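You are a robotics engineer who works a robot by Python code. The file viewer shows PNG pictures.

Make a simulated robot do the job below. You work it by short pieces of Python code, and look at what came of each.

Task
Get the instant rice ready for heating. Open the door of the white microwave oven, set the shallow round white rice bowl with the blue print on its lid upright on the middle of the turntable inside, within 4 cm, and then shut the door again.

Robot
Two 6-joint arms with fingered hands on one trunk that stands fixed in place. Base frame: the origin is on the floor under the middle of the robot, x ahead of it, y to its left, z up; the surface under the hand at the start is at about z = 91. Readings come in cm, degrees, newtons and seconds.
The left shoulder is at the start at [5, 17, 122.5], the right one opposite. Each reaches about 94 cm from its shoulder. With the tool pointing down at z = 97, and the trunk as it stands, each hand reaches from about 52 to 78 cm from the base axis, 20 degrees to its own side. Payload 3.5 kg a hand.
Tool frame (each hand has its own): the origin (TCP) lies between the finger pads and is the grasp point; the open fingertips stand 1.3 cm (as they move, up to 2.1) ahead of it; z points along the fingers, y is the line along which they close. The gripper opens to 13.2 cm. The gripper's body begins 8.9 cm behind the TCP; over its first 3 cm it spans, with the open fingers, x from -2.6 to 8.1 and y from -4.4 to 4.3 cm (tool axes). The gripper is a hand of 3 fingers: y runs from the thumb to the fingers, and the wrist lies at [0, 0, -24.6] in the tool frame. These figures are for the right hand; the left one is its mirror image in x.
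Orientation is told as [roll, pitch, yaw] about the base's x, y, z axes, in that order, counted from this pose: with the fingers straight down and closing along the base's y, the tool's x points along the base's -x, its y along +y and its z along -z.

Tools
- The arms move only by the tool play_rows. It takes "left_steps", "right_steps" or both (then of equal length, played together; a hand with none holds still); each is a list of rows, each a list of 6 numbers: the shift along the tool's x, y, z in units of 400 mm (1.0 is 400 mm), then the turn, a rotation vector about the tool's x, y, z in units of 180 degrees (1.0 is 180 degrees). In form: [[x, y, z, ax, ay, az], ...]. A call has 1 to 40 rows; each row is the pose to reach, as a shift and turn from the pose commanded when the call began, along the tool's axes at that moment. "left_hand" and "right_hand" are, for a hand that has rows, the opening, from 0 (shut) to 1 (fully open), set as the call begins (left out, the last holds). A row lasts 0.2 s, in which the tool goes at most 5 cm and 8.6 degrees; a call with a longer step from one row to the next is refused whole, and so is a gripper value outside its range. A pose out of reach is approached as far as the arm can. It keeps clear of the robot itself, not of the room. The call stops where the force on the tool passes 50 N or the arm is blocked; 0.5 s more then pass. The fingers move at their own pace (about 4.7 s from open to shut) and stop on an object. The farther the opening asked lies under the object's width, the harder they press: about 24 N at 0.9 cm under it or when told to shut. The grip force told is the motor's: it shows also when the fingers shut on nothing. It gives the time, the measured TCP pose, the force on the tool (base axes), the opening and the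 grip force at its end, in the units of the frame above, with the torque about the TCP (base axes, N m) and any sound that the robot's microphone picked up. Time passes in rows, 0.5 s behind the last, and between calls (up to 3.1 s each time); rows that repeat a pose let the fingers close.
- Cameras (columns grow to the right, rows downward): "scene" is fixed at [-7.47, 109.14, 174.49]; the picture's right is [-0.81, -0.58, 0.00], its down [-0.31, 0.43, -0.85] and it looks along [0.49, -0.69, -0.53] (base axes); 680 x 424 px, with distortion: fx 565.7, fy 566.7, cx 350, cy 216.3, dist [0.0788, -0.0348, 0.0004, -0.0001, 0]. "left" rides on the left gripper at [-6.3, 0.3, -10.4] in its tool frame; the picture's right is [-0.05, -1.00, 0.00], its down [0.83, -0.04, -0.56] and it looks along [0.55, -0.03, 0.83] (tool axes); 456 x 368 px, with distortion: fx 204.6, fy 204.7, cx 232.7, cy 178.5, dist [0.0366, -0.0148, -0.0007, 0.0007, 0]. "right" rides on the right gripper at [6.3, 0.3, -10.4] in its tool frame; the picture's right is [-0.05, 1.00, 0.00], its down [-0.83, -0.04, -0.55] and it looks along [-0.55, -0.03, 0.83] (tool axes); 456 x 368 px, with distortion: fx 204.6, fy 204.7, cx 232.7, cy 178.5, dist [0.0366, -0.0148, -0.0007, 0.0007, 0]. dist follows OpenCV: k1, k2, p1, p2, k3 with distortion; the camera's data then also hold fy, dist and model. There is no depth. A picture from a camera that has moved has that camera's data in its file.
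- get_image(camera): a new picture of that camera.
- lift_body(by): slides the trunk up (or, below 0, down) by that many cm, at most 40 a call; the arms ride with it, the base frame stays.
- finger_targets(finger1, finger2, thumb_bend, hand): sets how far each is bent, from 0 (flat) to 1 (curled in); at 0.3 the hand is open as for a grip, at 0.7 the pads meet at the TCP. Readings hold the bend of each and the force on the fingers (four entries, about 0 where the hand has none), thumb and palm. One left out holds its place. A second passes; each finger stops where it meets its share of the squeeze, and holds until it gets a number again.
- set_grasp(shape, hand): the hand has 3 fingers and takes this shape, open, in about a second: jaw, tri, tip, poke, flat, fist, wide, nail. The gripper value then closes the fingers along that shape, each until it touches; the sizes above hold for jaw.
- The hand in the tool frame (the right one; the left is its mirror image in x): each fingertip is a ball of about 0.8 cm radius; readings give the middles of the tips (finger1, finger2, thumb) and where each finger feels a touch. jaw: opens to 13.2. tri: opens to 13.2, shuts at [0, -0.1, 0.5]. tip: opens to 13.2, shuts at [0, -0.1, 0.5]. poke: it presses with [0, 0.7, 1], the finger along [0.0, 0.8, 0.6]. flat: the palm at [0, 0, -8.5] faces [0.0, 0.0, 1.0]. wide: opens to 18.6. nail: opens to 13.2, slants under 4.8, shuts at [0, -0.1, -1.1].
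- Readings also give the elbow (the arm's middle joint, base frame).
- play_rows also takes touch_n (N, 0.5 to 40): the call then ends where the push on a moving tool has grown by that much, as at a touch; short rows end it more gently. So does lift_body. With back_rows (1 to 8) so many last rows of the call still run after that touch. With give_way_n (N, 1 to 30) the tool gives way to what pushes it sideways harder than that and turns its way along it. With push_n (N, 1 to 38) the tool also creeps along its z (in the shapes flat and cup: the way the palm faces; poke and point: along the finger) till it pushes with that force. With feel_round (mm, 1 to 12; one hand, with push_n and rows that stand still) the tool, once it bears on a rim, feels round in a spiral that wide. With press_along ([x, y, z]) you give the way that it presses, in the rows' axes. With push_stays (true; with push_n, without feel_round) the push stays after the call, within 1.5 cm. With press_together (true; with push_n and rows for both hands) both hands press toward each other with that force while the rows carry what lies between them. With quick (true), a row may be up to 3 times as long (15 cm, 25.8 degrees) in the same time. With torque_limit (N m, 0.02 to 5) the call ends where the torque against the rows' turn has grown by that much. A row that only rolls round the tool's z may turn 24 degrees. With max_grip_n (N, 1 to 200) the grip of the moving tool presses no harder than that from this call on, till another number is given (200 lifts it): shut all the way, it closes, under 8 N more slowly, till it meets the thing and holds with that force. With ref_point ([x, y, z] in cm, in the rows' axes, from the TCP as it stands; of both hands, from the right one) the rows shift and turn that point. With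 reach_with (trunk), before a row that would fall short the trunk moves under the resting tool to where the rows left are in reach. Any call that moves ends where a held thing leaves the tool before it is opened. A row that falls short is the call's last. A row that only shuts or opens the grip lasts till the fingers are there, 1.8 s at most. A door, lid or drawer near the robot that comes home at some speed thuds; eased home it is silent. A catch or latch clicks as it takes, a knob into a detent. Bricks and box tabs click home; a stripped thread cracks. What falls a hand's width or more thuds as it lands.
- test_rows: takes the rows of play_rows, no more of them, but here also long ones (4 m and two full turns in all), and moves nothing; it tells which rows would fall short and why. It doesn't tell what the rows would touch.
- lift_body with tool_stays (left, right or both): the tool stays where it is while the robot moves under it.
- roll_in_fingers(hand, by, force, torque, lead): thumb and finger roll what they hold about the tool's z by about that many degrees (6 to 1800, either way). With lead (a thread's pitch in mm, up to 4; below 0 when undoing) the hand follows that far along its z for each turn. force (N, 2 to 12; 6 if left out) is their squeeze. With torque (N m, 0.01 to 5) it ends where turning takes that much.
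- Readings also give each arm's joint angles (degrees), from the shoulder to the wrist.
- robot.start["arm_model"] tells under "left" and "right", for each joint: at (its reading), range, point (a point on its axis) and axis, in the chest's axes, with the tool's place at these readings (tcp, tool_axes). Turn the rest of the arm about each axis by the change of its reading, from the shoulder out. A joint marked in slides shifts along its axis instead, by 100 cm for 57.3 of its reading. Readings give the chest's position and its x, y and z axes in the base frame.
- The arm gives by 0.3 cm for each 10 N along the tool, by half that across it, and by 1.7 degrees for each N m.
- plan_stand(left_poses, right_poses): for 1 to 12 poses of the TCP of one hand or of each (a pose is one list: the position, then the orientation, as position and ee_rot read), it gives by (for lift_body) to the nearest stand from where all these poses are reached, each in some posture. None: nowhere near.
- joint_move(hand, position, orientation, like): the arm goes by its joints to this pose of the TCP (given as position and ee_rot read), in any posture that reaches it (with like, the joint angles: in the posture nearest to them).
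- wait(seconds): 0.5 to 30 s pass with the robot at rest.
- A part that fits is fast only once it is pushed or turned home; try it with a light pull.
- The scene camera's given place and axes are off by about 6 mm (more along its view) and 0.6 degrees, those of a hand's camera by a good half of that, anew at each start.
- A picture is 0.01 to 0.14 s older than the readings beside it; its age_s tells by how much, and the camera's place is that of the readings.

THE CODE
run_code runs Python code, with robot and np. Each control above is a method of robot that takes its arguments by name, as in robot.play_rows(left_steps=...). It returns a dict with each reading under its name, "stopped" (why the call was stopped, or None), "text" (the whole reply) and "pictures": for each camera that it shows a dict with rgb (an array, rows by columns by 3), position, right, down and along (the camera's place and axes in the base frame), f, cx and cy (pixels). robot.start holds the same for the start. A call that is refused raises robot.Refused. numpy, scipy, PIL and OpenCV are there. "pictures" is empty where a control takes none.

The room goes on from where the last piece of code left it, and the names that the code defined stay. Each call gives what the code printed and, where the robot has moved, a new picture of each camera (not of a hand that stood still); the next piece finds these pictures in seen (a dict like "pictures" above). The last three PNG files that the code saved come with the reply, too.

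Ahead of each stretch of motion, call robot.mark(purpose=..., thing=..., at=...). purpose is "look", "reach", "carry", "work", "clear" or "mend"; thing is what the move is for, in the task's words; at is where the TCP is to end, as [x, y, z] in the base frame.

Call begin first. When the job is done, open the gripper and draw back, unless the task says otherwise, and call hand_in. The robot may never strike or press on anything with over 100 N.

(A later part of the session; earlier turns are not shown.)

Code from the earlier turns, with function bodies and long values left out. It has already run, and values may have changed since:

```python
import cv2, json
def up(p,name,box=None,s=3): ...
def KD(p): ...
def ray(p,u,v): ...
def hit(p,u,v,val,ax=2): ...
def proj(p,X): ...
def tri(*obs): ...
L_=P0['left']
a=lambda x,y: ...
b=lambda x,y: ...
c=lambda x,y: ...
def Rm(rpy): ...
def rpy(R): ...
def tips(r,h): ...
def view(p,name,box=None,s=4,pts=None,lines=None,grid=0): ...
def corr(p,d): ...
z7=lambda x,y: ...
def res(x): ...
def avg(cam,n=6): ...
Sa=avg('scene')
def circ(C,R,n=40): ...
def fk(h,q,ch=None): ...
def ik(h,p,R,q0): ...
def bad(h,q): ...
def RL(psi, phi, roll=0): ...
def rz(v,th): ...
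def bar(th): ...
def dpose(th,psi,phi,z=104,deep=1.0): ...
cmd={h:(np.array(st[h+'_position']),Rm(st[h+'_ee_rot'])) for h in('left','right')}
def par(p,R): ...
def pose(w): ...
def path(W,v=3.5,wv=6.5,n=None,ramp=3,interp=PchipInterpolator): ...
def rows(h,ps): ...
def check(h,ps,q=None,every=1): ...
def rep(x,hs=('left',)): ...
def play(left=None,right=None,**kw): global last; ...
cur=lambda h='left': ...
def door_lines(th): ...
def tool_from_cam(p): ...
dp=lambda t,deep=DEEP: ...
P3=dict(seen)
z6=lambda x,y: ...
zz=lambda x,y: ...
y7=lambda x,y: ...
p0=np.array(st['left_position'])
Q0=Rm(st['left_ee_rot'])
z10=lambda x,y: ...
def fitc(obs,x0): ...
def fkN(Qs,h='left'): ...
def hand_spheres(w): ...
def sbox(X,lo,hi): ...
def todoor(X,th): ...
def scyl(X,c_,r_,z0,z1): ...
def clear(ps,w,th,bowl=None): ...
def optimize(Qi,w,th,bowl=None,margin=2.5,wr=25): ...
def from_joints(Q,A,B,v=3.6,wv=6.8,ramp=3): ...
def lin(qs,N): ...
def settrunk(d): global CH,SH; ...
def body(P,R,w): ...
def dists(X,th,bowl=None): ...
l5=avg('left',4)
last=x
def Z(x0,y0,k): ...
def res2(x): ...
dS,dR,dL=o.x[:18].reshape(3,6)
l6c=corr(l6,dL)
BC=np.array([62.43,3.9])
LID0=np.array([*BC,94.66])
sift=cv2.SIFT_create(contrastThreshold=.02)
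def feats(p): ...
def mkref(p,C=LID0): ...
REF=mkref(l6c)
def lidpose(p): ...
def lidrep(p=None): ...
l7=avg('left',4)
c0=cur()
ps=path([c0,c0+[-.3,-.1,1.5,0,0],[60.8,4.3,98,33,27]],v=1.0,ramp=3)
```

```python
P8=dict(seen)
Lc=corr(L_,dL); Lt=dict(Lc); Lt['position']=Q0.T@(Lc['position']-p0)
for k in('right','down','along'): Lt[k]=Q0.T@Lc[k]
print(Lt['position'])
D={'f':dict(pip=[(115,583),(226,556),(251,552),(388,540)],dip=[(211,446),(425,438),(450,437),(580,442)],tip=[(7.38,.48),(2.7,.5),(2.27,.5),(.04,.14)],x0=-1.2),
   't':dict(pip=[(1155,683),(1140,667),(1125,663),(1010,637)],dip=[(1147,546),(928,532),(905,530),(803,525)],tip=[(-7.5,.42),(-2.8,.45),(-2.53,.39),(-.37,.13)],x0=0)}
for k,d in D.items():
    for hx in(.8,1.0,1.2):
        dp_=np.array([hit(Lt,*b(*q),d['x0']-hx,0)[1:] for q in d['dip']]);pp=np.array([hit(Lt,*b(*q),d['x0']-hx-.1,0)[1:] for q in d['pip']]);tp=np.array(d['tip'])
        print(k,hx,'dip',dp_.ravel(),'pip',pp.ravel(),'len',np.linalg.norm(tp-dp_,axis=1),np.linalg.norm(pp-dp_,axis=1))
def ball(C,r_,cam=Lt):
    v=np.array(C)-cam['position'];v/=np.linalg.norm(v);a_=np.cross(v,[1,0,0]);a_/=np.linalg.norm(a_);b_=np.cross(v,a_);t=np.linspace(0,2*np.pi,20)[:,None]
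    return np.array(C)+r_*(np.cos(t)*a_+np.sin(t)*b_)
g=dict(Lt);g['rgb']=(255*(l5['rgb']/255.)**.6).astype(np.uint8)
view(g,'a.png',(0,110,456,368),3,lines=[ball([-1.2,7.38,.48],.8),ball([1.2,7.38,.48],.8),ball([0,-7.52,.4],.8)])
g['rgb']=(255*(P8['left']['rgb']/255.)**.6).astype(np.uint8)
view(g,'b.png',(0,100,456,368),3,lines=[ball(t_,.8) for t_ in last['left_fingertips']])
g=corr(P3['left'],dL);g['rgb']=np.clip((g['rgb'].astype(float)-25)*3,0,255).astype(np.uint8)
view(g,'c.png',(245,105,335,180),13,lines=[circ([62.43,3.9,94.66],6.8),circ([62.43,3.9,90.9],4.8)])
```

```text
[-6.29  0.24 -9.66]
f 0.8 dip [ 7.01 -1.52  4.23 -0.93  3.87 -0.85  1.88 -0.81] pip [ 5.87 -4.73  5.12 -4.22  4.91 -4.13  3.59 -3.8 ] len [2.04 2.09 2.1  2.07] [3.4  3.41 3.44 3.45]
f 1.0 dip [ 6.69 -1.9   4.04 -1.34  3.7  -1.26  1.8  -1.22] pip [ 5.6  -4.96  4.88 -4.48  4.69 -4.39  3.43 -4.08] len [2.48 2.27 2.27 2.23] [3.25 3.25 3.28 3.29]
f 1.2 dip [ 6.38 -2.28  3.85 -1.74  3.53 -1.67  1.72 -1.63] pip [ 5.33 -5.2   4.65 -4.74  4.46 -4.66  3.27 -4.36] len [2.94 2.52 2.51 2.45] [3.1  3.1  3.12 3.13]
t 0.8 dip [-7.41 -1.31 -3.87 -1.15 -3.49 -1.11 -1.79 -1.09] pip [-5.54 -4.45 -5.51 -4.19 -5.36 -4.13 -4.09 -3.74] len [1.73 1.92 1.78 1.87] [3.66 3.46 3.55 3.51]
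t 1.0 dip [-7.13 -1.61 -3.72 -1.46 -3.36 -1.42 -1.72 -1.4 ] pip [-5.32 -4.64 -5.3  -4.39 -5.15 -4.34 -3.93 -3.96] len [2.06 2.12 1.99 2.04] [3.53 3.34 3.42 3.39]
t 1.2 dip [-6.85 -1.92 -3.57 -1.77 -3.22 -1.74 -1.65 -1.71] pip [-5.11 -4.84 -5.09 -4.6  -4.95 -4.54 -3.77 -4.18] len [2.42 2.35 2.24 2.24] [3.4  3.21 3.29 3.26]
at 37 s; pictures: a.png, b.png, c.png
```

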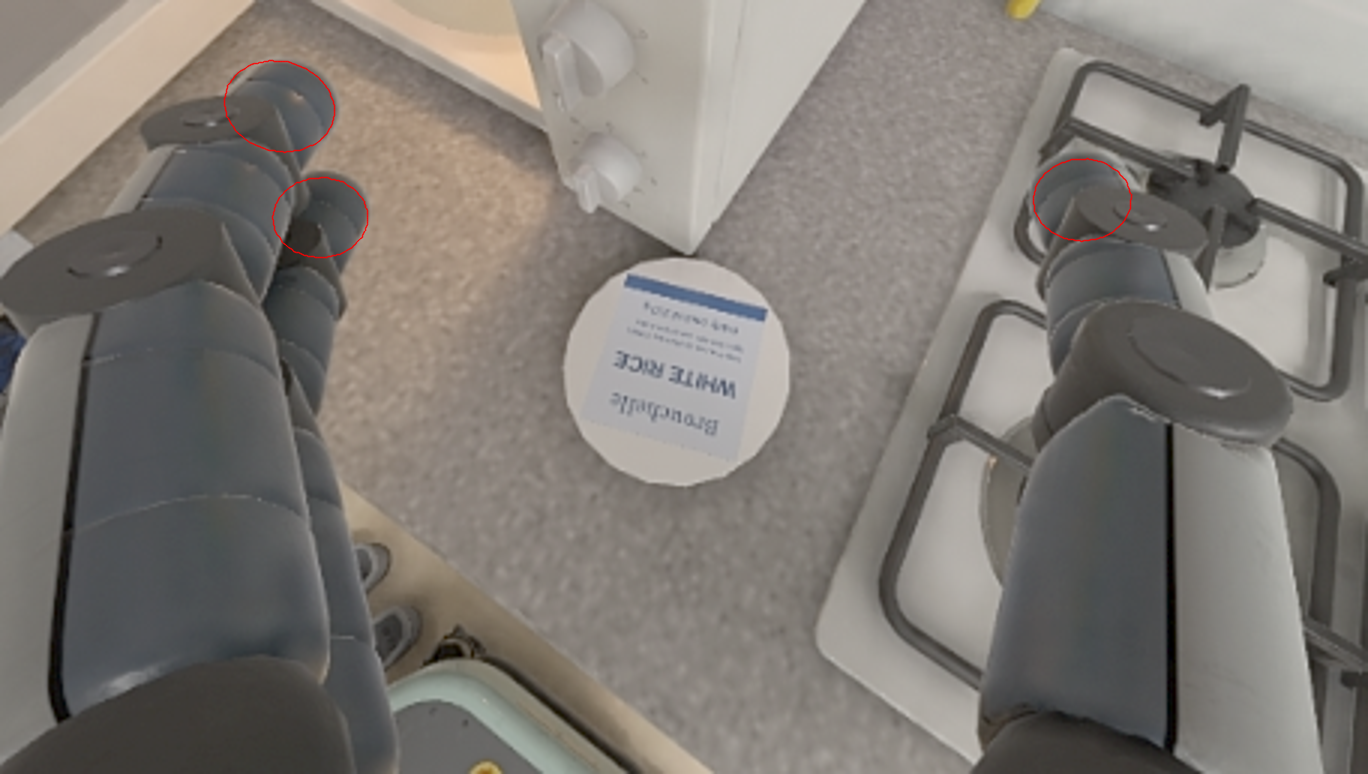

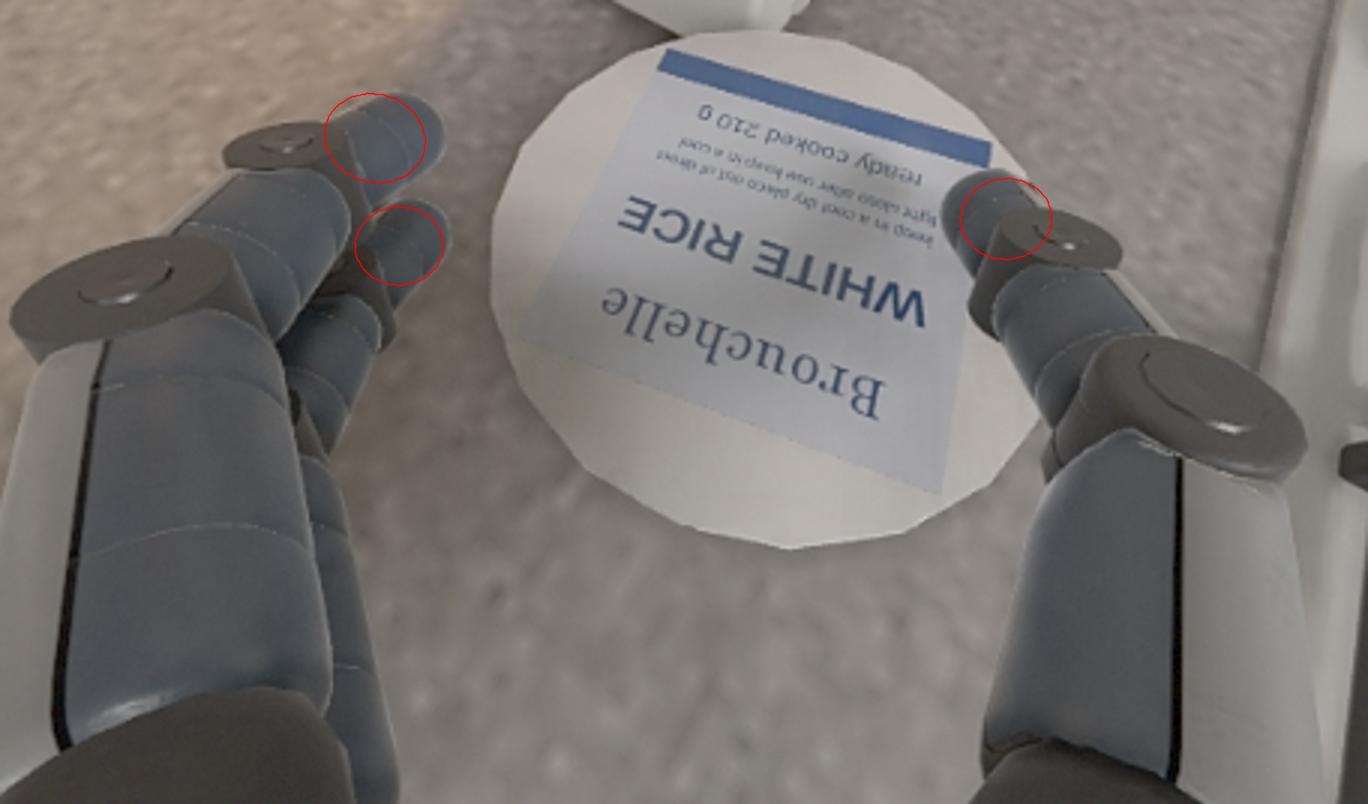

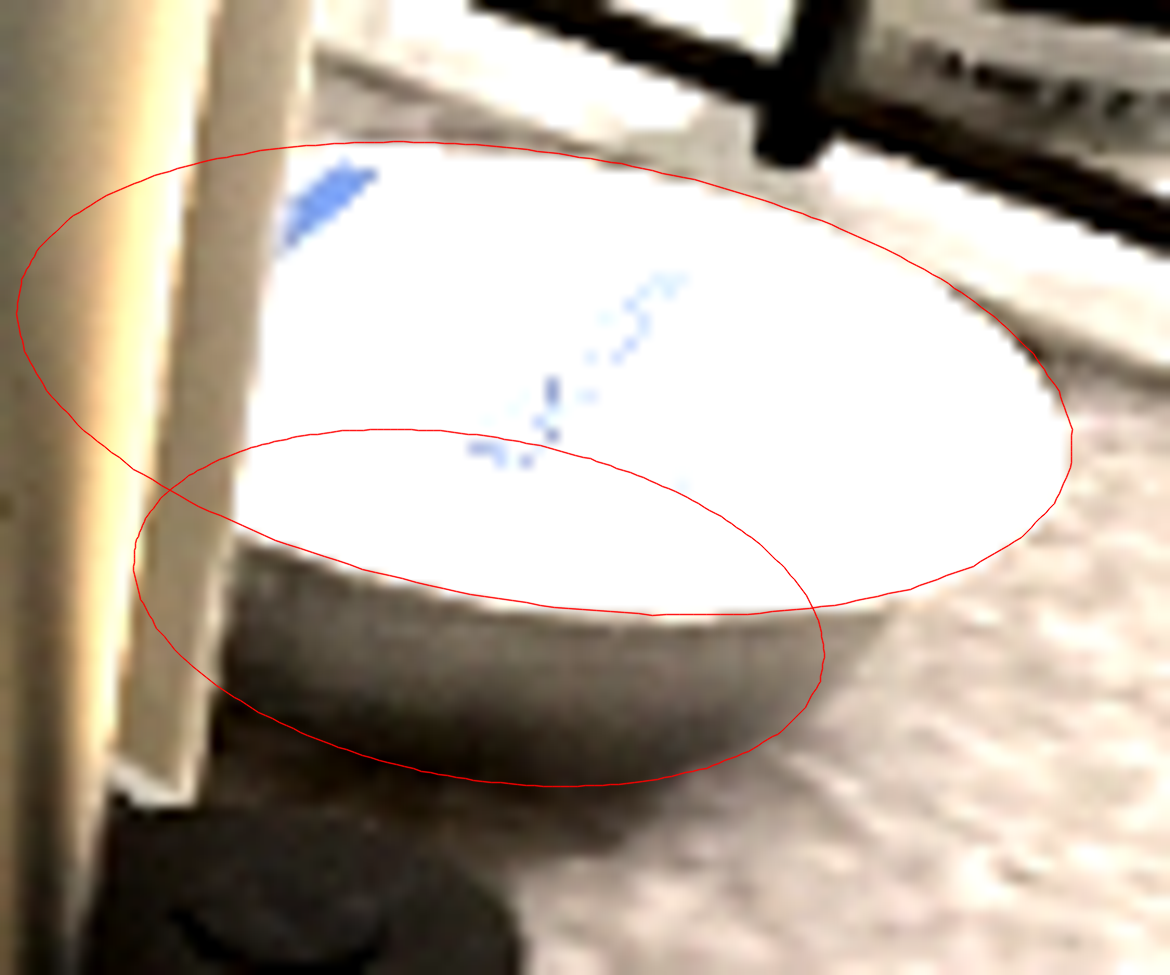

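```python
from scipy.optimize import linprog, brentq
FG=dict(f=np.array([[2.7,.5,4.18,-1.03,5.06,-4.3],[5.85,.62,6.05,-1.4,5.6,-4.6],[7.38,.48,6.95,-1.6,5.8,-4.8],[8.83,-.35,7.95,-2.25,6.25,-5.15]]),
        t=np.array([[2.8,.45,3.75,-1.38,5.35,-4.35],[6.13,.63,6.2,-1.37,5.35,-4.5],[7.5,.42,7.2,-1.55,5.4,-4.6],[8.88,-.44,8.2,-2.3,5.85,-4.9]]))
tt=np.linspace(0,1,25)[:,None]
def fpts(k,x_,y):
    G=FG[k];g=np.array([np.interp(y,G[:,0],G[:,j]) for j in range(6)]);sg=1 if k=='f' else -1
    A,B,C=[np.array([x_,sg*g[i],g[i+1]]) for i in(0,2,4)];Dd=np.array([x_,sg*2.8,-9.])
    rr=(.8,.88,.95) if k=='f' else (.88,1.,1.1)
    return np.concatenate([A+(B-A)*tt,B+(C-B)*tt,C+(Dd-C)*tt]),np.repeat(rr,25)
PROF={'flange':np.array([[0,0],[6.8,0],[6.8,-.2],[6.15,-.2],[4.8,-3.75]]),'hull':np.array([[0,0],[6.8,0],[6.8,-.2],[4.8,-3.75]])}
def near(X,prof):
    q=np.stack([np.hypot(X[:,0],X[:,1]),X[:,2]],1);A=prof[:-1];Dv=np.diff(prof,axis=0)
    t=np.clip(((q[:,None]-A)*Dv).sum(-1)/(Dv**2).sum(-1),0,1);Pn=A+t[...,None]*Dv;d=np.linalg.norm(q[:,None]-Pn,axis=-1);i=d.argmin(1);j=np.arange(len(q));Pn=Pn[j,i]
    return d[j,i],np.stack([X[:,0]/q[:,0]*Pn[:,0],X[:,1]/q[:,0]*Pn[:,0],Pn[:,1]],1)
def contacts(phi,roll,f,h,lat,prof):
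    Q=RL(0,phi,roll);P=np.array([f,lat,h]);out=[]
    for k,x_ in(('f',-1.2),('f',1.2),('t',0)):
        def gap(y):
            X,r_=fpts(k,x_,y);d,_=near(P+X@Q.T,prof);return (d-r_+.12).min()
        ys=np.arange(8.8,4.4,-.4);prev=None;yy=None
        for y in ys:
            if gap(y)<0:
                if prev is not None: yy=brentq(gap,y,prev,xtol=.01)
                break
            prev=y
        if yy is None: out.append(None);continue
        X,r_=fpts(k,x_,yy);X=P+X@Q.T;d,Pn=near(X,prof);i=(d-r_).argmin();out.append((Pn[i],(Pn[i]-X[i])/d[i],yy,i))
    return out,Q
def need(cs,Q,F=12):
    if any(c_ is None for c_ in cs): return 2.
    def ok(mu):
        cols=[];cl=[];an=np.linspace(0,2*np.pi,12,endpoint=False)[:,None]
        for j,(p,n,_,_) in enumerate(cs):
            u=np.cross(n,[0,.01,1]);u/=np.linalg.norm(u);v=np.cross(n,u);Fv=n+mu*(np.cos(an)*u+np.sin(an)*v)
            cols.append(np.concatenate([Fv,np.cross(p-[0,0,-1.8],Fv)],1));z=np.zeros(36);z[12*j:12*j+12]=Fv@Q[:,1]*(1 if j==2 else -1);cl.append(z)
        return linprog(np.zeros(36),A_ub=[-cl[0],-cl[1]],b_ub=[-.35*F,-.35*F],A_eq=np.vstack([np.concatenate(cols).T,cl[2]]),b_eq=[0,0,2.2,0,0,0,F]).status==0
    lo,hi=0,1.6
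    for i in range(6):
        m=(lo+hi)/2
        if ok(m): hi=m
        else: lo=m
    return hi
def mu(phi,roll,f,h,lat=0,prof='flange',show=False,F=12):
    cs,Q=contacts(phi,roll,f,h,lat,PROF[prof])
    if show:
        for c_ in cs: print('   ',c_)
    return need(cs,Q,F)
print('failed grasp',mu(26.8,0,0,-.56,.1,show=True))
hs=[-.3,-.5,-.7,-.9,-1.1,-1.3,-1.5]
for phi in(27,35,45):
    print('phi',phi,'h',hs)
    for f in(-1.8,-1.4,-1,-.6,-.2,.2,.6,1.0,1.4): print(f,np.array([mu(phi,0,f,h) for h in hs]))
```

```text
(array([0.76, 6.76, 0.  ]), array([-0.09, -0.84, -0.54]), 7.255593157346492, np.int64(2))
    (array([-2.97,  6.12, -0.2 ]), array([ 0.44, -0.9 ,  0.05]), 7.812078876148415, np.int64(35))
    (array([-2.13, -6.46,  0.  ]), array([ 0.22,  0.68, -0.7 ]), 8.143395264965868, np.int64(31))
failed grasp 1.2750000000000004
phi 27 h [-0.3, -0.5, -0.7, -0.9, -1.1, -1.3, -1.5]
-1.8 [1.6  1.15 0.58 0.7  0.73 0.75 0.78]
-1.4 [1.6  1.   1.   1.33 0.63 0.68 0.73]
-1 [1.6  1.05 0.88 1.05 1.2  0.55 0.5 ]
-0.6 [1.6  0.97 0.88 0.93 1.02 1.25 0.47]
-0.2 [1.6  1.15 1.   1.02 1.02 1.08 2.  ]
0.2 [1.6  1.23 1.28 1.3  1.3  2.   2.  ]
0.6 [1.6  1.3  1.38 1.4  2.   2.   2.  ]
1.0 [1.58 1.6  2.   2.   2.   2.   2.  ]
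1.4 [2. 2. 2. 2. 2. 2. 2.]
phi 35 h [-0.3, -0.5, -0.7, -0.9, -1.1, -1.3, -1.5]
-1.8 [1.23 0.73 0.78 1.   1.05 0.73 0.75]
-1.4 [1.15 0.65 0.75 0.83 0.9  1.12 1.15]
-1 [1.12 0.6  0.78 0.8  0.8  0.88 1.05]
-0.6 [1.05 0.95 0.9  0.88 0.85 0.83 0.93]
-0.2 [0.97 1.   0.97 0.95 1.1  1.05 1.6 ]
0.2 [0.93 1.05 1.02 1.25 1.2  1.15 1.6 ]
0.6 [0.88 1.08 1.35 1.33 1.28 1.25 2.  ]
1.0 [0.8 1.4 1.4 1.4 2.  2.  2. ]
1.4 [1.4  1.43 1.43 2.   2.   2.   2.  ]
phi 45 h [-0.3, -0.5, -0.7, -0.9, -1.1, -1.3, -1.5]
-1.8 [0.73 0.6  0.6  0.73 0.8  0.88 0.95]
-1.4 [0.65 0.55 0.6  0.75 0.75 0.7  0.75]
-1 [0.6  0.53 0.55 0.83 0.7  0.75 0.78]
-0.6 [0.55 0.6  0.85 0.9  0.95 0.83 0.85]
-0.2 [0.6  0.65 0.9  0.97 1.05 0.88 0.95]
0.2 [0.55 0.58 0.93 1.02 1.1  1.2  1.02]
0.6 [0.63 0.65 0.95 1.05 1.18 1.28 1.08]
1.0 [0.6  0.6  0.97 1.08 1.2  1.33 2.  ]
1.4 [0.65 0.68 1.28 1.1  1.23 2.   2.  ]
at 37 s; pictures: none, as the robot has not moved
```

```python
import time;t0=time.time()
fs=[-2.2,-1.8,-1.4,-1,-.6,-.2,.2]
for phi in(15,21,27,33):
    print('phi',phi,'f',fs)
    for hf,ht in[(-1.1,-1.1),(-1.35,-1.35),(-1.6,-1.6),(-1.1,-.7),(-1.35,-.7),(-1.6,-.7),(-1.6,-1.15),(-1.35,-2),(-1.6,-2.2),(-.7,-1.2)]:
        roll=np.degrees(np.arcsin((hf-ht)/14/np.cos(np.radians(phi))))
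        print(hf,ht,round(roll,1),np.array([mu(phi,roll,f,(hf+ht)/2) for f in fs]),np.array([mu(phi,roll,f,(hf+ht)/2,prof='hull') for f in fs]))
print(RL(0,27,3)[:,1],time.time()-t0)
```

```text
phi 15 f [-2.2, -1.8, -1.4, -1, -0.6, -0.2, 0.2]
-1.1 -1.1 0.0 [0.78 0.73 0.65 0.55 0.55 2.   2.  ] [0.53 0.78 0.7  0.58 0.73 2.   2.  ]
-1.35 -1.35 0.0 [1.2  0.88 0.73 0.53 0.53 2.   2.  ] [0.55 0.53 0.78 0.53 0.53 2.   2.  ]
-1.6 -1.6 0.0 [0.5  0.43 1.12 0.7  0.55 2.   2.  ] [0.55 0.5  0.78 0.68 0.55 2.   2.  ]
-1.1 -0.7 -1.7 [0.8  0.63 0.65 0.55 0.68 2.   2.  ] [0.58 0.58 0.68 0.6  0.8  2.   2.  ]
-1.35 -0.7 -2.8 [0.83 0.65 0.7  0.5  0.68 2.   2.  ] [0.6  0.6  0.73 0.45 0.73 2.   2.  ]
-1.6 -0.7 -3.8 [0.83 0.75 0.73 0.58 0.65 2.   2.  ] [0.63 0.78 0.78 0.55 0.7  2.   2.  ]
-1.6 -1.15 -1.9 [0.85 0.8  0.7  0.6  0.6  2.   2.  ] [0.58 0.83 0.73 0.6  0.58 2.   2.  ]
-1.35 -2 2.8 [0.43 0.38 0.33 0.3  0.88 2.   2.  ] [0.5  0.47 0.45 0.7  0.83 2.   2.  ]
-1.6 -2.2 2.5 [0.53 0.43 0.35 0.3  1.25 0.97 2.  ] [0.55 0.47 0.45 0.68 0.83 0.85 2.  ]
-0.7 -1.2 2.1 [0.9  0.7  0.68 0.6  0.63 2.   2.  ] [0.58 0.8  0.75 0.9  1.6  2.   2.  ]
phi 21 f [-2.2, -1.8, -1.4, -1, -0.6, -0.2, 0.2]
-1.1 -1.1 0.0 [0.78 0.73 0.68 0.58 0.5  2.   2.  ] [0.8  0.75 0.73 0.73 1.25 2.   2.  ]
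-1.35 -1.35 0.0 [0.8  0.78 0.7  0.6  0.58 2.   2.  ] [0.55 0.8  0.75 0.68 0.63 2.   2.  ]
-1.6 -1.6 0.0 [1.05 0.83 0.65 0.65 0.55 2.   2.  ] [0.55 0.85 0.63 0.6  0.58 2.   2.  ]
-1.1 -0.7 -1.8 [0.63 0.7  0.63 0.53 0.58 1.38 1.43] [0.63 0.73 0.65 0.65 1.08 1.12 1.43]
-1.35 -0.7 -2.9 [0.65 0.7  0.65 0.58 0.65 0.75 1.6 ] [0.65 0.73 0.7  0.63 0.7  1.6  1.6 ]
-1.6 -0.7 -3.9 [0.65 0.75 0.6  0.55 0.63 0.83 1.6 ] [0.65 0.75 0.58 0.55 0.68 1.18 1.6 ]
-1.6 -1.15 -2.0 [0.8  0.78 0.63 0.55 0.73 2.   2.  ] [0.83 0.8  0.6  0.53 0.78 2.   2.  ]
-1.35 -2 2.9 [0.45 0.38 0.88 0.58 0.5  2.   2.  ] [0.5  0.47 0.78 0.55 1.4  2.   2.  ]
-1.6 -2.2 2.6 [0.5  0.4  1.35 0.65 0.55 2.   2.  ] [0.55 0.47 0.75 0.65 0.58 2.   2.  ]
-0.7 -1.2 2.2 [0.85 0.75 0.7  1.6  1.43 2.   2.  ] [0.63 0.85 0.93 1.33 1.35 2.   2.  ]
phi 27 f [-2.2, -1.8, -1.4, -1, -0.6, -0.2, 0.2]
-1.1 -1.1 0.0 [0.78 0.73 0.63 1.2  1.02 1.02 1.3 ] [0.8  0.78 0.73 1.   1.02 1.02 1.3 ]
-1.35 -1.35 0.0 [0.8  0.75 0.7  0.58 1.28 1.6  2.  ] [0.83 0.78 0.73 0.75 1.1  1.6  2.  ]
-1.6 -1.6 0.0 [0.85 0.8  0.6  0.55 0.75 2.   2.  ] [0.88 0.83 0.58 0.53 1.6  2.   2.  ]
-1.1 -0.7 -1.8 [0.58 0.65 0.58 1.18 1.   1.23 1.33] [0.6  0.7  0.65 0.9  1.   1.23 1.33]
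-1.35 -0.7 -3.0 [0.55 0.68 0.6  0.6  1.1  1.6  1.6 ] [0.58 0.7  0.63 0.68 1.   1.6  1.6 ]
-1.6 -0.7 -4.1 [0.58 0.68 0.53 0.55 0.65 1.35 1.45] [0.6  0.7  0.55 0.6  1.12 1.3  1.45]
-1.6 -1.15 -2.1 [0.78 0.78 0.58 0.53 0.58 1.2  2.  ] [0.8  0.8  0.55 0.55 1.35 1.43 2.  ]
-1.35 -2 3.0 [1.   0.85 0.7  0.68 2.   2.   2.  ] [0.5  0.88 0.73 1.48 2.   2.   2.  ]
-1.6 -2.2 2.8 [0.47 0.97 0.65 0.63 2.   2.   2.  ] [0.53 0.85 0.6  0.6  2.   2.   2.  ]
-0.7 -1.2 2.3 [0.85 0.78 1.18 1.02 1.   1.05 1.18] [0.93 0.88 1.05 1.02 1.   1.05 1.18]
phi 33 f [-2.2, -1.8, -1.4, -1, -0.6, -0.2, 0.2]
-1.1 -1.1 0.0 [0.8  0.7  1.   0.85 0.85 1.08 1.18] [0.83 0.75 0.95 0.85 0.85 1.08 1.18]
-1.35 -1.35 0.0 [0.8  0.75 0.65 1.05 0.88 1.08 1.18] [0.83 0.78 0.73 1.   0.88 1.08 1.18]
-1.6 -1.6 0.0 [0.83 0.78 0.58 1.6  1.55 1.45 2.  ] [0.85 0.8  0.53 1.6  1.55 1.45 2.  ]
-1.1 -0.7 -2.0 [0.6  0.5  1.02 0.8  1.02 1.08 1.15] [0.63 0.53 0.85 0.8  1.02 1.08 1.15]
-1.35 -0.7 -3.2 [0.6  0.63 0.6  0.85 1.05 1.12 1.2 ] [0.6  0.65 0.63 0.85 1.05 1.12 1.2 ]
-1.6 -0.7 -4.4 [0.58 0.63 0.55 1.45 1.18 1.2  1.28] [0.6  0.65 0.58 1.35 1.18 1.2  1.28]
-1.6 -1.15 -2.2 [0.78 0.7  0.55 1.55 1.3  1.25 1.35] [0.8  0.73 0.53 1.58 1.3  1.25 1.35]
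-1.35 -2 3.2 [0.9  0.78 1.3  1.18 1.02 2.   2.  ] [0.93 0.83 1.12 1.18 1.02 2.   2.  ]
-1.6 -2.2 2.9 [0.9  0.83 0.6  1.6  2.   2.   2.  ] [0.95 0.88 0.55 1.6  2.   2.   2.  ]
-0.7 -1.2 2.4 [1.12 1.08 0.88 0.85 0.9  0.93 1.08] [0.88 1.08 0.88 0.85 0.9  0.93 1.08]
[0.02 1.   0.05] 5.326522588729858
at 37 s; pictures: none, as the robot has not moved
```

```python
g=corr(P3['left'],dL);g['rgb']=np.clip((g['rgb'].astype(float)-25)*2.5,0,255).astype(np.uint8)
view(g,'c.png',(245,105,335,180),13,lines=[circ([62.43,3.9,94.45],6.15),circ([62.43,3.9,92.7],5.5),circ([62.43,3.9,90.9],4.8)])
g=corr(Sa,dS);g['rgb']=np.clip((g['rgb'].astype(float)-25)*2.2,0,255).astype(np.uint8)
view(g,'b.png',(335,195,405,245),16,lines=[circ([62.43,3.9,94.45],6.15),circ([62.43,3.9,92.7],5.5),circ([62.43,3.9,90.9],4.8)])
s8=corr(avg('scene',4),dS);P,Q=cmd['left']
boxp=np.array([[4.4,1,-10.3],[4.4,1,-13.7],[-8,0,-12.6],[-8,1.4,-12.6],[-8,-.8,-12.6]])
view(s8,'a.png',(360,150,470,240),11,pts=P+boxp@Q.T)
rng=np.random.default_rng(0);E=rng.normal(size=(10,3))*[.2,.15,.4]
out=[]
for phi in(14,17,20):
  for hf in(-1.2,-1.5):
    for ht in(-2.,-2.4):
      for lat in(-1,0,1):
        roll=np.degrees(np.arcsin((hf-ht)/14/np.cos(np.radians(phi))));h=(hf+ht)/2+lat*(hf-ht)/14
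        print(phi,hf,ht,lat,*[np.array([np.mean([mu(phi,roll+e[2],f+e[0],h+e[1],lat,pr) for e in E]) for f in(-2.4,-2,-1.6,-1.2,-.8)]) for pr in PROF])
```

```text
14 -1.2 -2.0 -1 [0.69 0.44 0.37 0.51 1.67] [0.59 0.52 0.51 0.73 1.76]
14 -1.2 -2.0 0 [0.47 0.4  0.34 0.46 0.7 ] [0.52 0.47 0.46 0.56 0.7 ]
14 -1.2 -2.0 1 [2.   2.   1.7  1.79 1.79] [1.25 0.79 0.87 1.35 1.79]
14 -1.2 -2.4 -1 [1.24 0.57 0.53 0.83 1.84] [0.59 0.51 0.66 0.99 1.9 ]
14 -1.2 -2.4 0 [0.48 0.41 0.35 0.28 0.35] [0.53 0.46 0.41 0.43 0.56]
14 -1.2 -2.4 1 [2.   2.   1.84 1.54 1.75] [1.24 0.8  0.66 0.98 1.47]
14 -1.5 -2.0 -1 [0.73 0.48 0.56 1.19 2.  ] [0.63 0.55 0.67 1.26 2.  ]
14 -1.5 -2.0 0 [0.54 0.45 0.39 0.51 0.66] [0.59 0.52 0.49 0.62 0.76]
14 -1.5 -2.0 1 [2. 2. 2. 2. 2.] [1.71 1.41 1.13 1.37 1.79]
14 -1.5 -2.4 -1 [1.42 0.62 0.72 1.84 2.  ] [0.64 0.55 0.8  1.85 2.  ]
14 -1.5 -2.4 0 [0.56 0.47 0.4  0.33 0.38] [0.6  0.51 0.46 0.46 0.58]
14 -1.5 -2.4 1 [2.   2.   2.   1.92 2.  ] [1.85 1.58 1.3  1.01 1.48]
17 -1.2 -2.0 -1 [0.7  0.44 0.36 0.51 1.59] [0.59 0.52 0.59 0.84 1.74]
17 -1.2 -2.0 0 [0.48 0.41 0.51 0.47 0.79] [0.53 0.48 0.54 0.64 0.83]
17 -1.2 -2.0 1 [2.  2.  1.9 2.  2. ] [1.31 0.9  1.07 1.59 2.  ]
17 -1.2 -2.4 -1 [1.39 0.71 0.35 0.83 1.58] [0.59 0.5  0.57 1.08 1.73]
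17 -1.2 -2.4 0 [0.48 0.42 0.34 0.34 0.54] [0.53 0.46 0.42 0.5  0.77]
17 -1.2 -2.4 1 [2.   2.   1.79 1.91 1.9 ] [1.39 0.92 0.85 1.38 1.79]
17 -1.5 -2.0 -1 [0.72 0.47 0.56 1.35 2.  ] [0.62 0.55 0.67 1.42 2.  ]
17 -1.5 -2.0 0 [0.54 0.45 0.55 0.49 0.83] [0.59 0.51 0.57 0.66 0.74]
17 -1.5 -2.0 1 [2. 2. 2. 2. 2.] [1.89 1.54 1.29 1.61 2.  ]
17 -1.5 -2.4 -1 [1.41 0.74 0.71 1.84 2.  ] [0.63 0.54 0.8  1.85 2.  ]
17 -1.5 -2.4 0 [0.56 0.47 0.37 0.39 0.59] [0.6  0.51 0.45 0.53 0.71]
17 -1.5 -2.4 1 [2. 2. 2. 2. 2.] [2.   1.76 1.38 1.4  1.8 ]
20 -1.2 -2.0 -1 [0.83 0.44 0.36 0.36 1.28] [0.59 0.53 0.67 0.85 1.45]
20 -1.2 -2.0 0 [0.49 0.47 0.59 0.88 0.61] [0.53 0.48 0.59 0.73 1.05]
20 -1.2 -2.0 1 [2.   2.   1.89 2.   2.  ] [1.59 1.16 1.17 1.79 2.  ]
20 -1.2 -2.4 -1 [1.39 0.71 0.34 0.52 1.65] [0.59 0.52 0.67 0.93 1.7 ]
20 -1.2 -2.4 0 [0.5  0.43 0.34 0.48 0.67] [0.54 0.47 0.45 0.62 1.03]
20 -1.2 -2.4 1 [2. 2. 2. 2. 2.] [1.59 1.38 1.08 1.61 2.  ]
20 -1.5 -2.0 -1 [0.86 0.47 0.55 1.34 2.  ] [0.62 0.55 0.69 1.46 2.  ]
20 -1.5 -2.0 0 [0.54 0.52 0.63 0.81 0.6 ] [0.59 0.55 0.65 0.68 0.61]
20 -1.5 -2.0 1 [2. 2. 2. 2. 2.] [2.   1.67 1.71 1.81 2.  ]
20 -1.5 -2.4 -1 [1.41 0.74 0.87 1.84 2.  ] [0.63 0.54 1.   1.85 2.  ]
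20 -1.5 -2.4 0 [0.55 0.46 0.36 0.53 0.72] [0.6  0.5  0.48 0.64 0.76]
20 -1.5 -2.4 1 [2. 2. 2. 2. 2.] [2.   1.8  1.61 1.71 2.  ]
at 37 s; pictures: c.png, b.png, a.png
```

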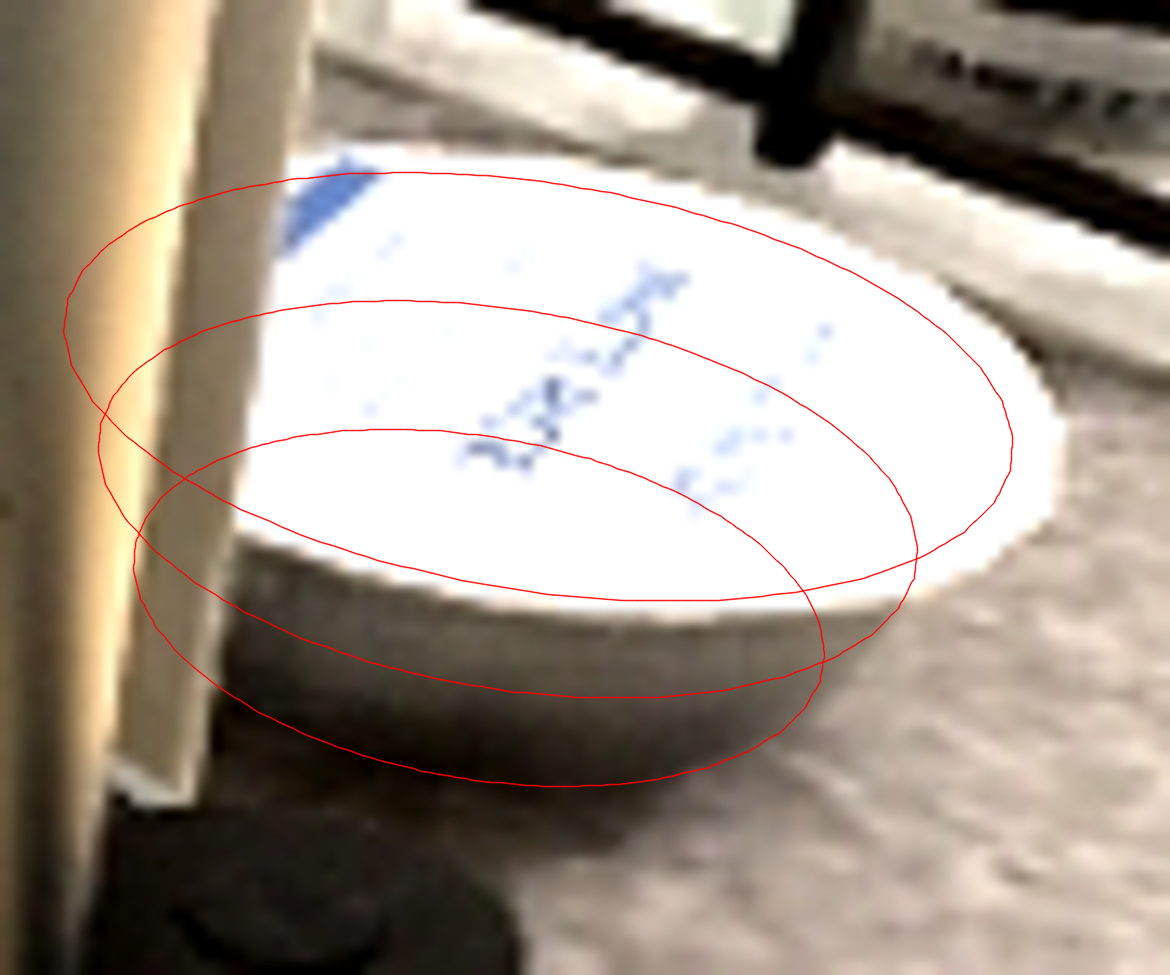

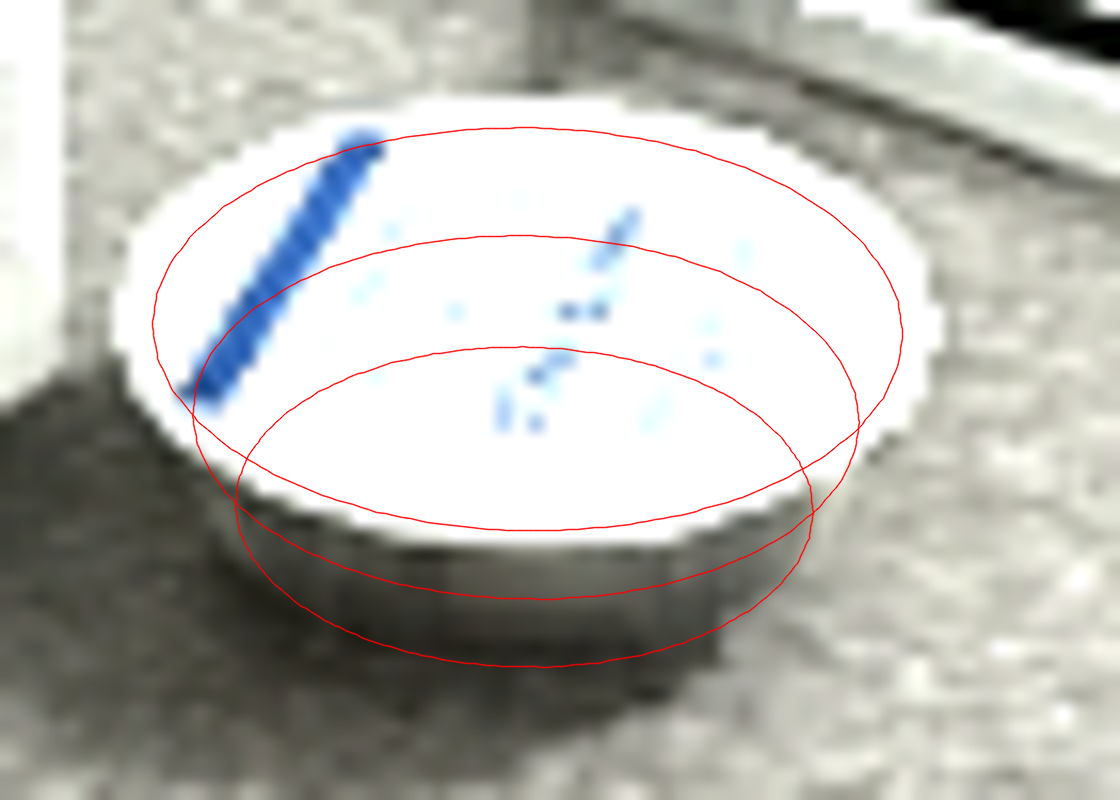

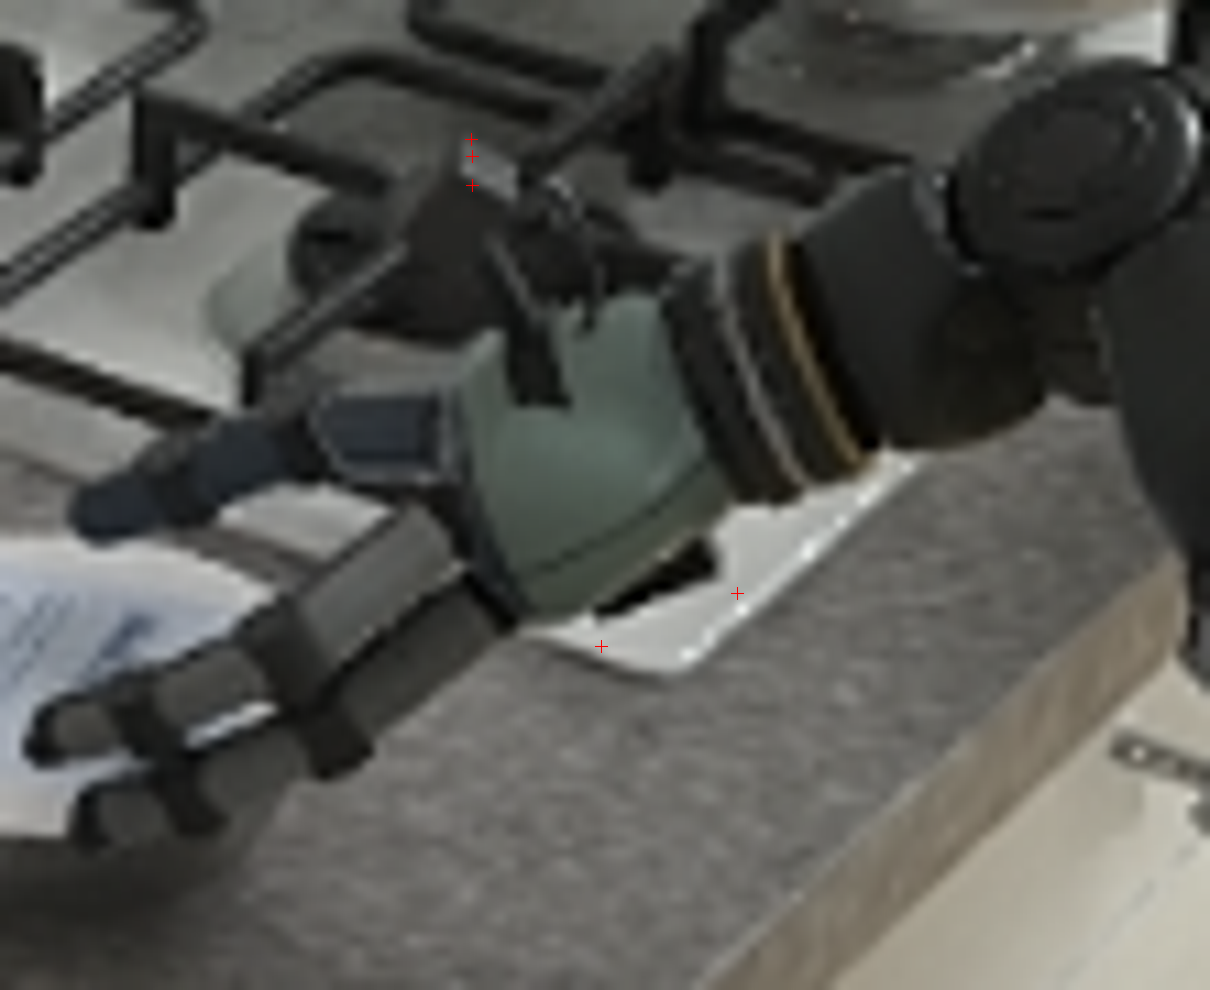

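```python
def par(p,R):
    z=R[:,2]
    if abs(z[2])>.995:
        y=R[:,1];psi=np.degrees(np.arctan2(-y[0],y[1]));f=np.array([np.cos(np.radians(psi)),np.sin(np.radians(psi)),0]);return np.array([*p,psi,np.degrees(np.arctan2(-z[2],z@f)),0])
    psi=np.degrees(np.arctan2(z[1],z[0]));phi=np.degrees(np.arcsin(-z[2]));M=RL(psi,phi).T@R
    return np.array([*p,psi,phi,np.degrees(np.arctan2(M[1,0],M[0,0]))])
def pose(w): return np.array(w[:3],float),RL(*w[3:])
C,Rb,Pm,Qm=lidrep(avg('left',5));print(par(Pm,Qm),cur())
cmd['left']=pose((par(Pm,Qm)+cur())/2)
GPSI,GPHI,GROLL=29,15,5.2
def hv(psi): t=np.radians(psi);return np.array([np.cos(t),np.sin(t),0]),np.array([-np.sin(t),np.cos(t),0])
fw,lf=hv(GPSI);C[2]=94.63
Pg=C-1.4*fw-.15*lf+[0,0,-1.8];G=np.array([*Pg,GPSI,GPHI,GROLL]);print(G)
A1=np.array([*(Pg-.6*fw+[0,0,4.3]),30,20,4])
ps1=path([cur(),A1],n=9,ramp=2);ps2=path([A1,G],v=1.,ramp=2)
check('left',ps1+ps2,every=2);print(robot.test_rows(left_steps=rows('left',ps1+ps2))['text'])
for i,(P,Q) in enumerate(ps1+ps2):
    y=min(8.8,5.9+.28*i)
    print(i,[round(float((near(P+X@Q.T-C,PROF['hull'])[0]-r_).min()),2) for X,r_ in[fpts('f',-1.2,y),fpts('f',1.2,y),fpts('t',0,y)]],end='; ')
```

```text
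lid [63.7   3.1  94.61] normal [0. 0. 1.] tilt 0.2 in tool [ 1.76 -2.11  2.67] [-0.89 -0.   -0.45] n 122
[61.23  4.06 97.37 32.05 26.94 -0.2 ] [61.38  4.15 97.24 32.06 26.9  -0.15]
[62.55  2.29 92.83 29.   15.    5.2 ]
0 [61.4  4.  97.3 31.9 26.5  0.1] [-33.3  99.8   0.    2.1 -58.2 -72.9 159.3] []
2 [61.5  3.4 97.3 31.4 24.8  1.1] [-34.   98.9   0.    2.1 -60.2 -72.  159.7] []
4 [61.7  2.9 97.2 30.9 23.   2.2] [-34.7  98.    0.    2.1 -62.3 -71.2 160.1] []
6 [61.9  2.4 97.2 30.4 21.3  3.2] [-35.3  97.1   0.    2.2 -64.3 -70.3 160.6] []
8 [62.   2.  97.1 30.  20.   4. ] [-35.7  96.4   0.    2.2 -65.9 -69.7 160.9] []
10 [62.2  2.1 95.8 29.7 18.5  4.4] [-35.7  94.    0.    2.  -68.2 -68.2 163.3] []
12 [62.4  2.2 94.1 29.3 16.5  4.8] [-35.6  90.8   0.    1.9 -71.6 -66.3 166.8] []
14 [62.5  2.3 92.8 29.  15.   5.2] [-35.6  88.4   0.    1.8 -74.2 -65.  169.5] []
every row is in reach
left fingertips at the last pose, as now bent (base frame): [[60.7, 7.7, 94.3], [60.0, 7.8, 92.0], [65.9, -2.8, 92.1]]
0 [2.84, 1.01, 1.5]; 1 [2.89, 1.05, 1.44]; 2 [2.95, 1.1, 1.38]; 3 [3.01, 1.15, 1.32]; 4 [3.08, 1.2, 1.26]; 5 [3.15, 1.26, 1.19]; 6 [3.26, 1.36, 1.23]; 7 [3.38, 1.48, 1.45]; 8 [3.52, 1.66, 1.73]; 9 [3.3, 1.62, 1.67]; 10 [2.74, 1.45, 1.53]; 11 [2.13, 1.2, 1.23]; 12 [1.51, 1.06, 0.88]; 13 [0.92, 1.17, 0.8]; 14 [0.67, 1.33, 0.92];
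at 37 s; pictures: scene
```

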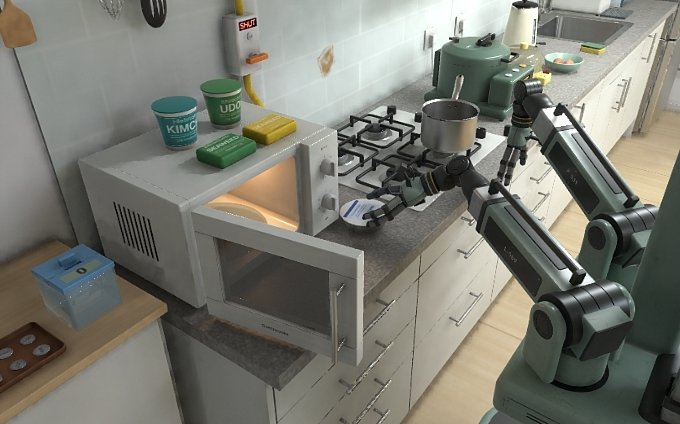

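```python
GPSI,GPHI,GROLL=27,15.5,5.2
fw,lf=hv(GPSI)
Pg=C-1.35*fw-.1*lf+[0,0,-1.8];G=np.array([*Pg,GPSI,GPHI,GROLL]);print(G)
A1=np.array([*(Pg-.6*fw+[0,0,4.3]),28.5,20,4])
robot.mark(purpose='mend',thing='rice bowl',at=[float(v) for v in Pg.round(1)])
x=play(left=path([cur(),A1],n=9,ramp=2)+path([A1,G],v=1.,ramp=2),left_hand=0.87,touch_n=5)
lidrep();print(tips(last,'left'))
```

```text
[62.54  2.4  92.83 27.   15.5   5.2 ]
stopped: None t 41.5
left [62.61  2.34 92.92 26.81 15.57  5.22] F [0.7, -0.7, -0.5] T [-0.03, 0.0, 0.0] w 16.3 g 0.0 [0.0, 0.1, 0.0, 0.0, 0.0, 0.0] [[-1.21, 8.88, -0.42], [1.16, 8.91, -0.41], [0.01, -9.03, -0.57]] [-34.7, 88.5, 0.0, 1.3, -73.2, -62.1, 168.1]
   left_bend: [0.16, 0.16, 0.05]
   left joints allow a turn about the tool's z of: [340.0, 0.0]
   chest position: [-0.1, -0.18, 100.66]
lid [63.88  3.12 94.56] normal [-0. -0.  1.] tilt 0.0 in tool [-1.94  0.3   1.  ] [-0.96  0.09 -0.27] n 68
[[58.79 10.2  94.97]
 [58.12 10.13 92.7 ]
 [65.98 -6.03 92.27]]
at 41 s; pictures: scene, left
```

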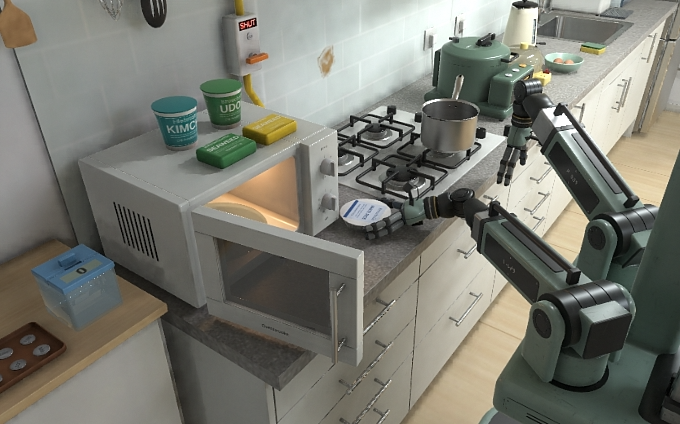

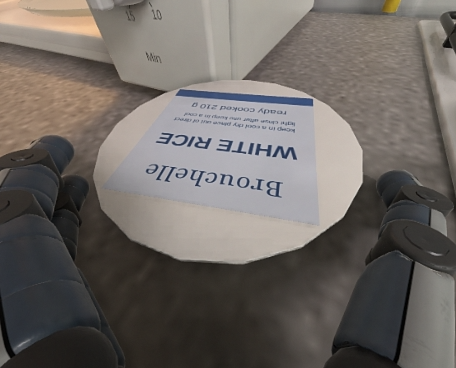

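```python
for pr in PROF: print(mu(15.5,5.2,-1.3,-1.78,-.1,pr,show=True))
G2=cur()+[*(.2*fw[:2]),-.15,0,0,0]
x=play(left=[pose(G2)]*11,left_hand=0.45,max_grip_n=10)
lidrep();
```

```text
(array([-1.33,  6.67,  0.  ]), array([ 0.19, -0.93, -0.31]), 7.798472742707617, np.int64(11))
    (array([-0.79,  5.28, -2.34]), array([ 0.14, -0.92,  0.36]), 5.922486026588328, np.int64(0))
    (array([-0.75, -5.34, -2.2 ]), array([0.13, 0.93, 0.36]), 5.966557599553952, np.int64(0))
0.275
    (array([-1.33,  6.67,  0.  ]), array([ 0.19, -0.93, -0.31]), 7.798472742707617, np.int64(11))
    (array([-0.82,  5.61, -2.21]), array([ 0.13, -0.86,  0.49]), 6.21132080071823, np.int64(0))
    (array([-0.77, -5.67, -2.12]), array([0.12, 0.86, 0.49]), 6.250973554632408, np.int64(0))
0.375
stopped: None t 43.7
left [62.76  2.46 92.75 26.71 15.57  5.22] F [-0.6, 0.7, -0.3] T [0.0, 0.02, 0.02] w 11.1 g 9.3 [2.7, 5.9, 0.0, 0.0, 8.7, 0.1] [[-1.2, 7.23, 0.58], [1.23, 5.38, 0.48], [0.01, -6.35, 0.48]] [-34.5, 88.3, 0.0, 1.3, -73.3, -61.8, 168.3]
   left_mean force: [0.0, 0.05, 0.06]
   left_bend: [0.31, 0.42, 0.36]
   left_touch: [[-1.32, 6.61, 0.21], [0.85, 5.04, 0.57], [-0.21, -5.78, 0.33]]
   left joints allow a turn about the tool's z of: [340.0, 0.0]
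   chest position: [-0.09, -0.18, 100.65]
lid [64.03  2.78 94.53] normal [0. 0. 1.] tilt 0.2 in tool [-2.21 -0.2   0.89] [-0.96  0.09 -0.26] n 60
at 44 s; pictures: scene, left
```

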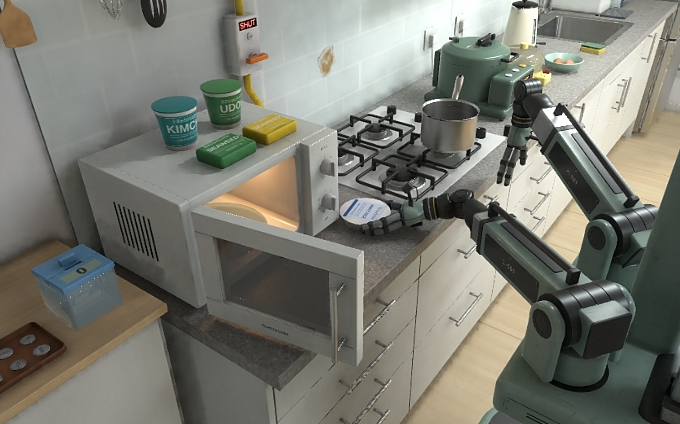

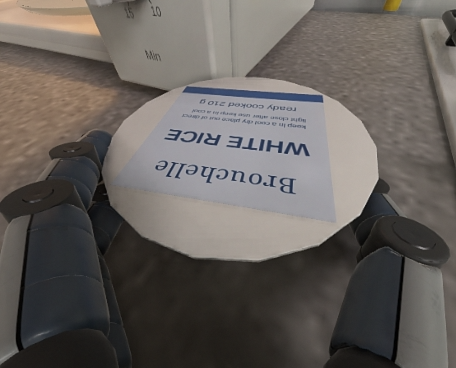

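```python
robot.mark(purpose='carry',thing='rice bowl',at=[86,35.2,98.5])
c0=cur()
ps=path([c0,c0+[-.2,-.1,1.5,0,0,0],[61.2,2.6,96.8,31,15.5,5.2]],v=.9,ramp=3)
check('left',ps,every=3)
x=play(left=ps);lidrep();
```

```text
0 [62.7  2.5 93.  27.  15.5  5.2] [-34.7  88.8   0.    1.4 -73.1 -62.5 167.9] []
3 [62.1  2.4 95.3 27.8 15.5  5.2] [-35.4  91.8   0.    1.4 -71.9 -64.8 165.2] []
6 [61.2  2.6 96.8 31.  15.5  5.2] [-36.6  93.7   0.    1.6 -71.9 -69.6 164.7] []
stopped: None t 45.5
left [61.17  2.36 96.69 30.93 15.41  5.38] F [-0.2, -0.4, -1.8] T [0.0, 0.05, 0.01] w 11.15 g 10.3 [1.8, 6.4, 0.0, 0.0, 8.4, 0.0] [[-1.2, 7.23, 0.58], [1.23, 5.38, 0.48], [0.01, -6.35, 0.48]] [-36.7, 93.5, 0.0, 1.6, -72.1, -69.6, 164.9]
   left_bend: [0.31, 0.42, 0.37]
   left_touch: [[-1.33, 6.49, 0.34], [0.85, 4.99, 0.58], [-0.28, -5.88, 0.27]]
   left joints allow a turn about the tool's z of: [330.0, 0.0]
   chest position: [-0.09, -0.19, 100.65]
lid [62.7   2.94 98.66] normal [0.07 0.04 1.  ] tilt 4.6 in tool [-2.17 -0.23  1.1 ] [-0.98  0.09 -0.19] n 38
at 46 s; pictures: scene, left
```

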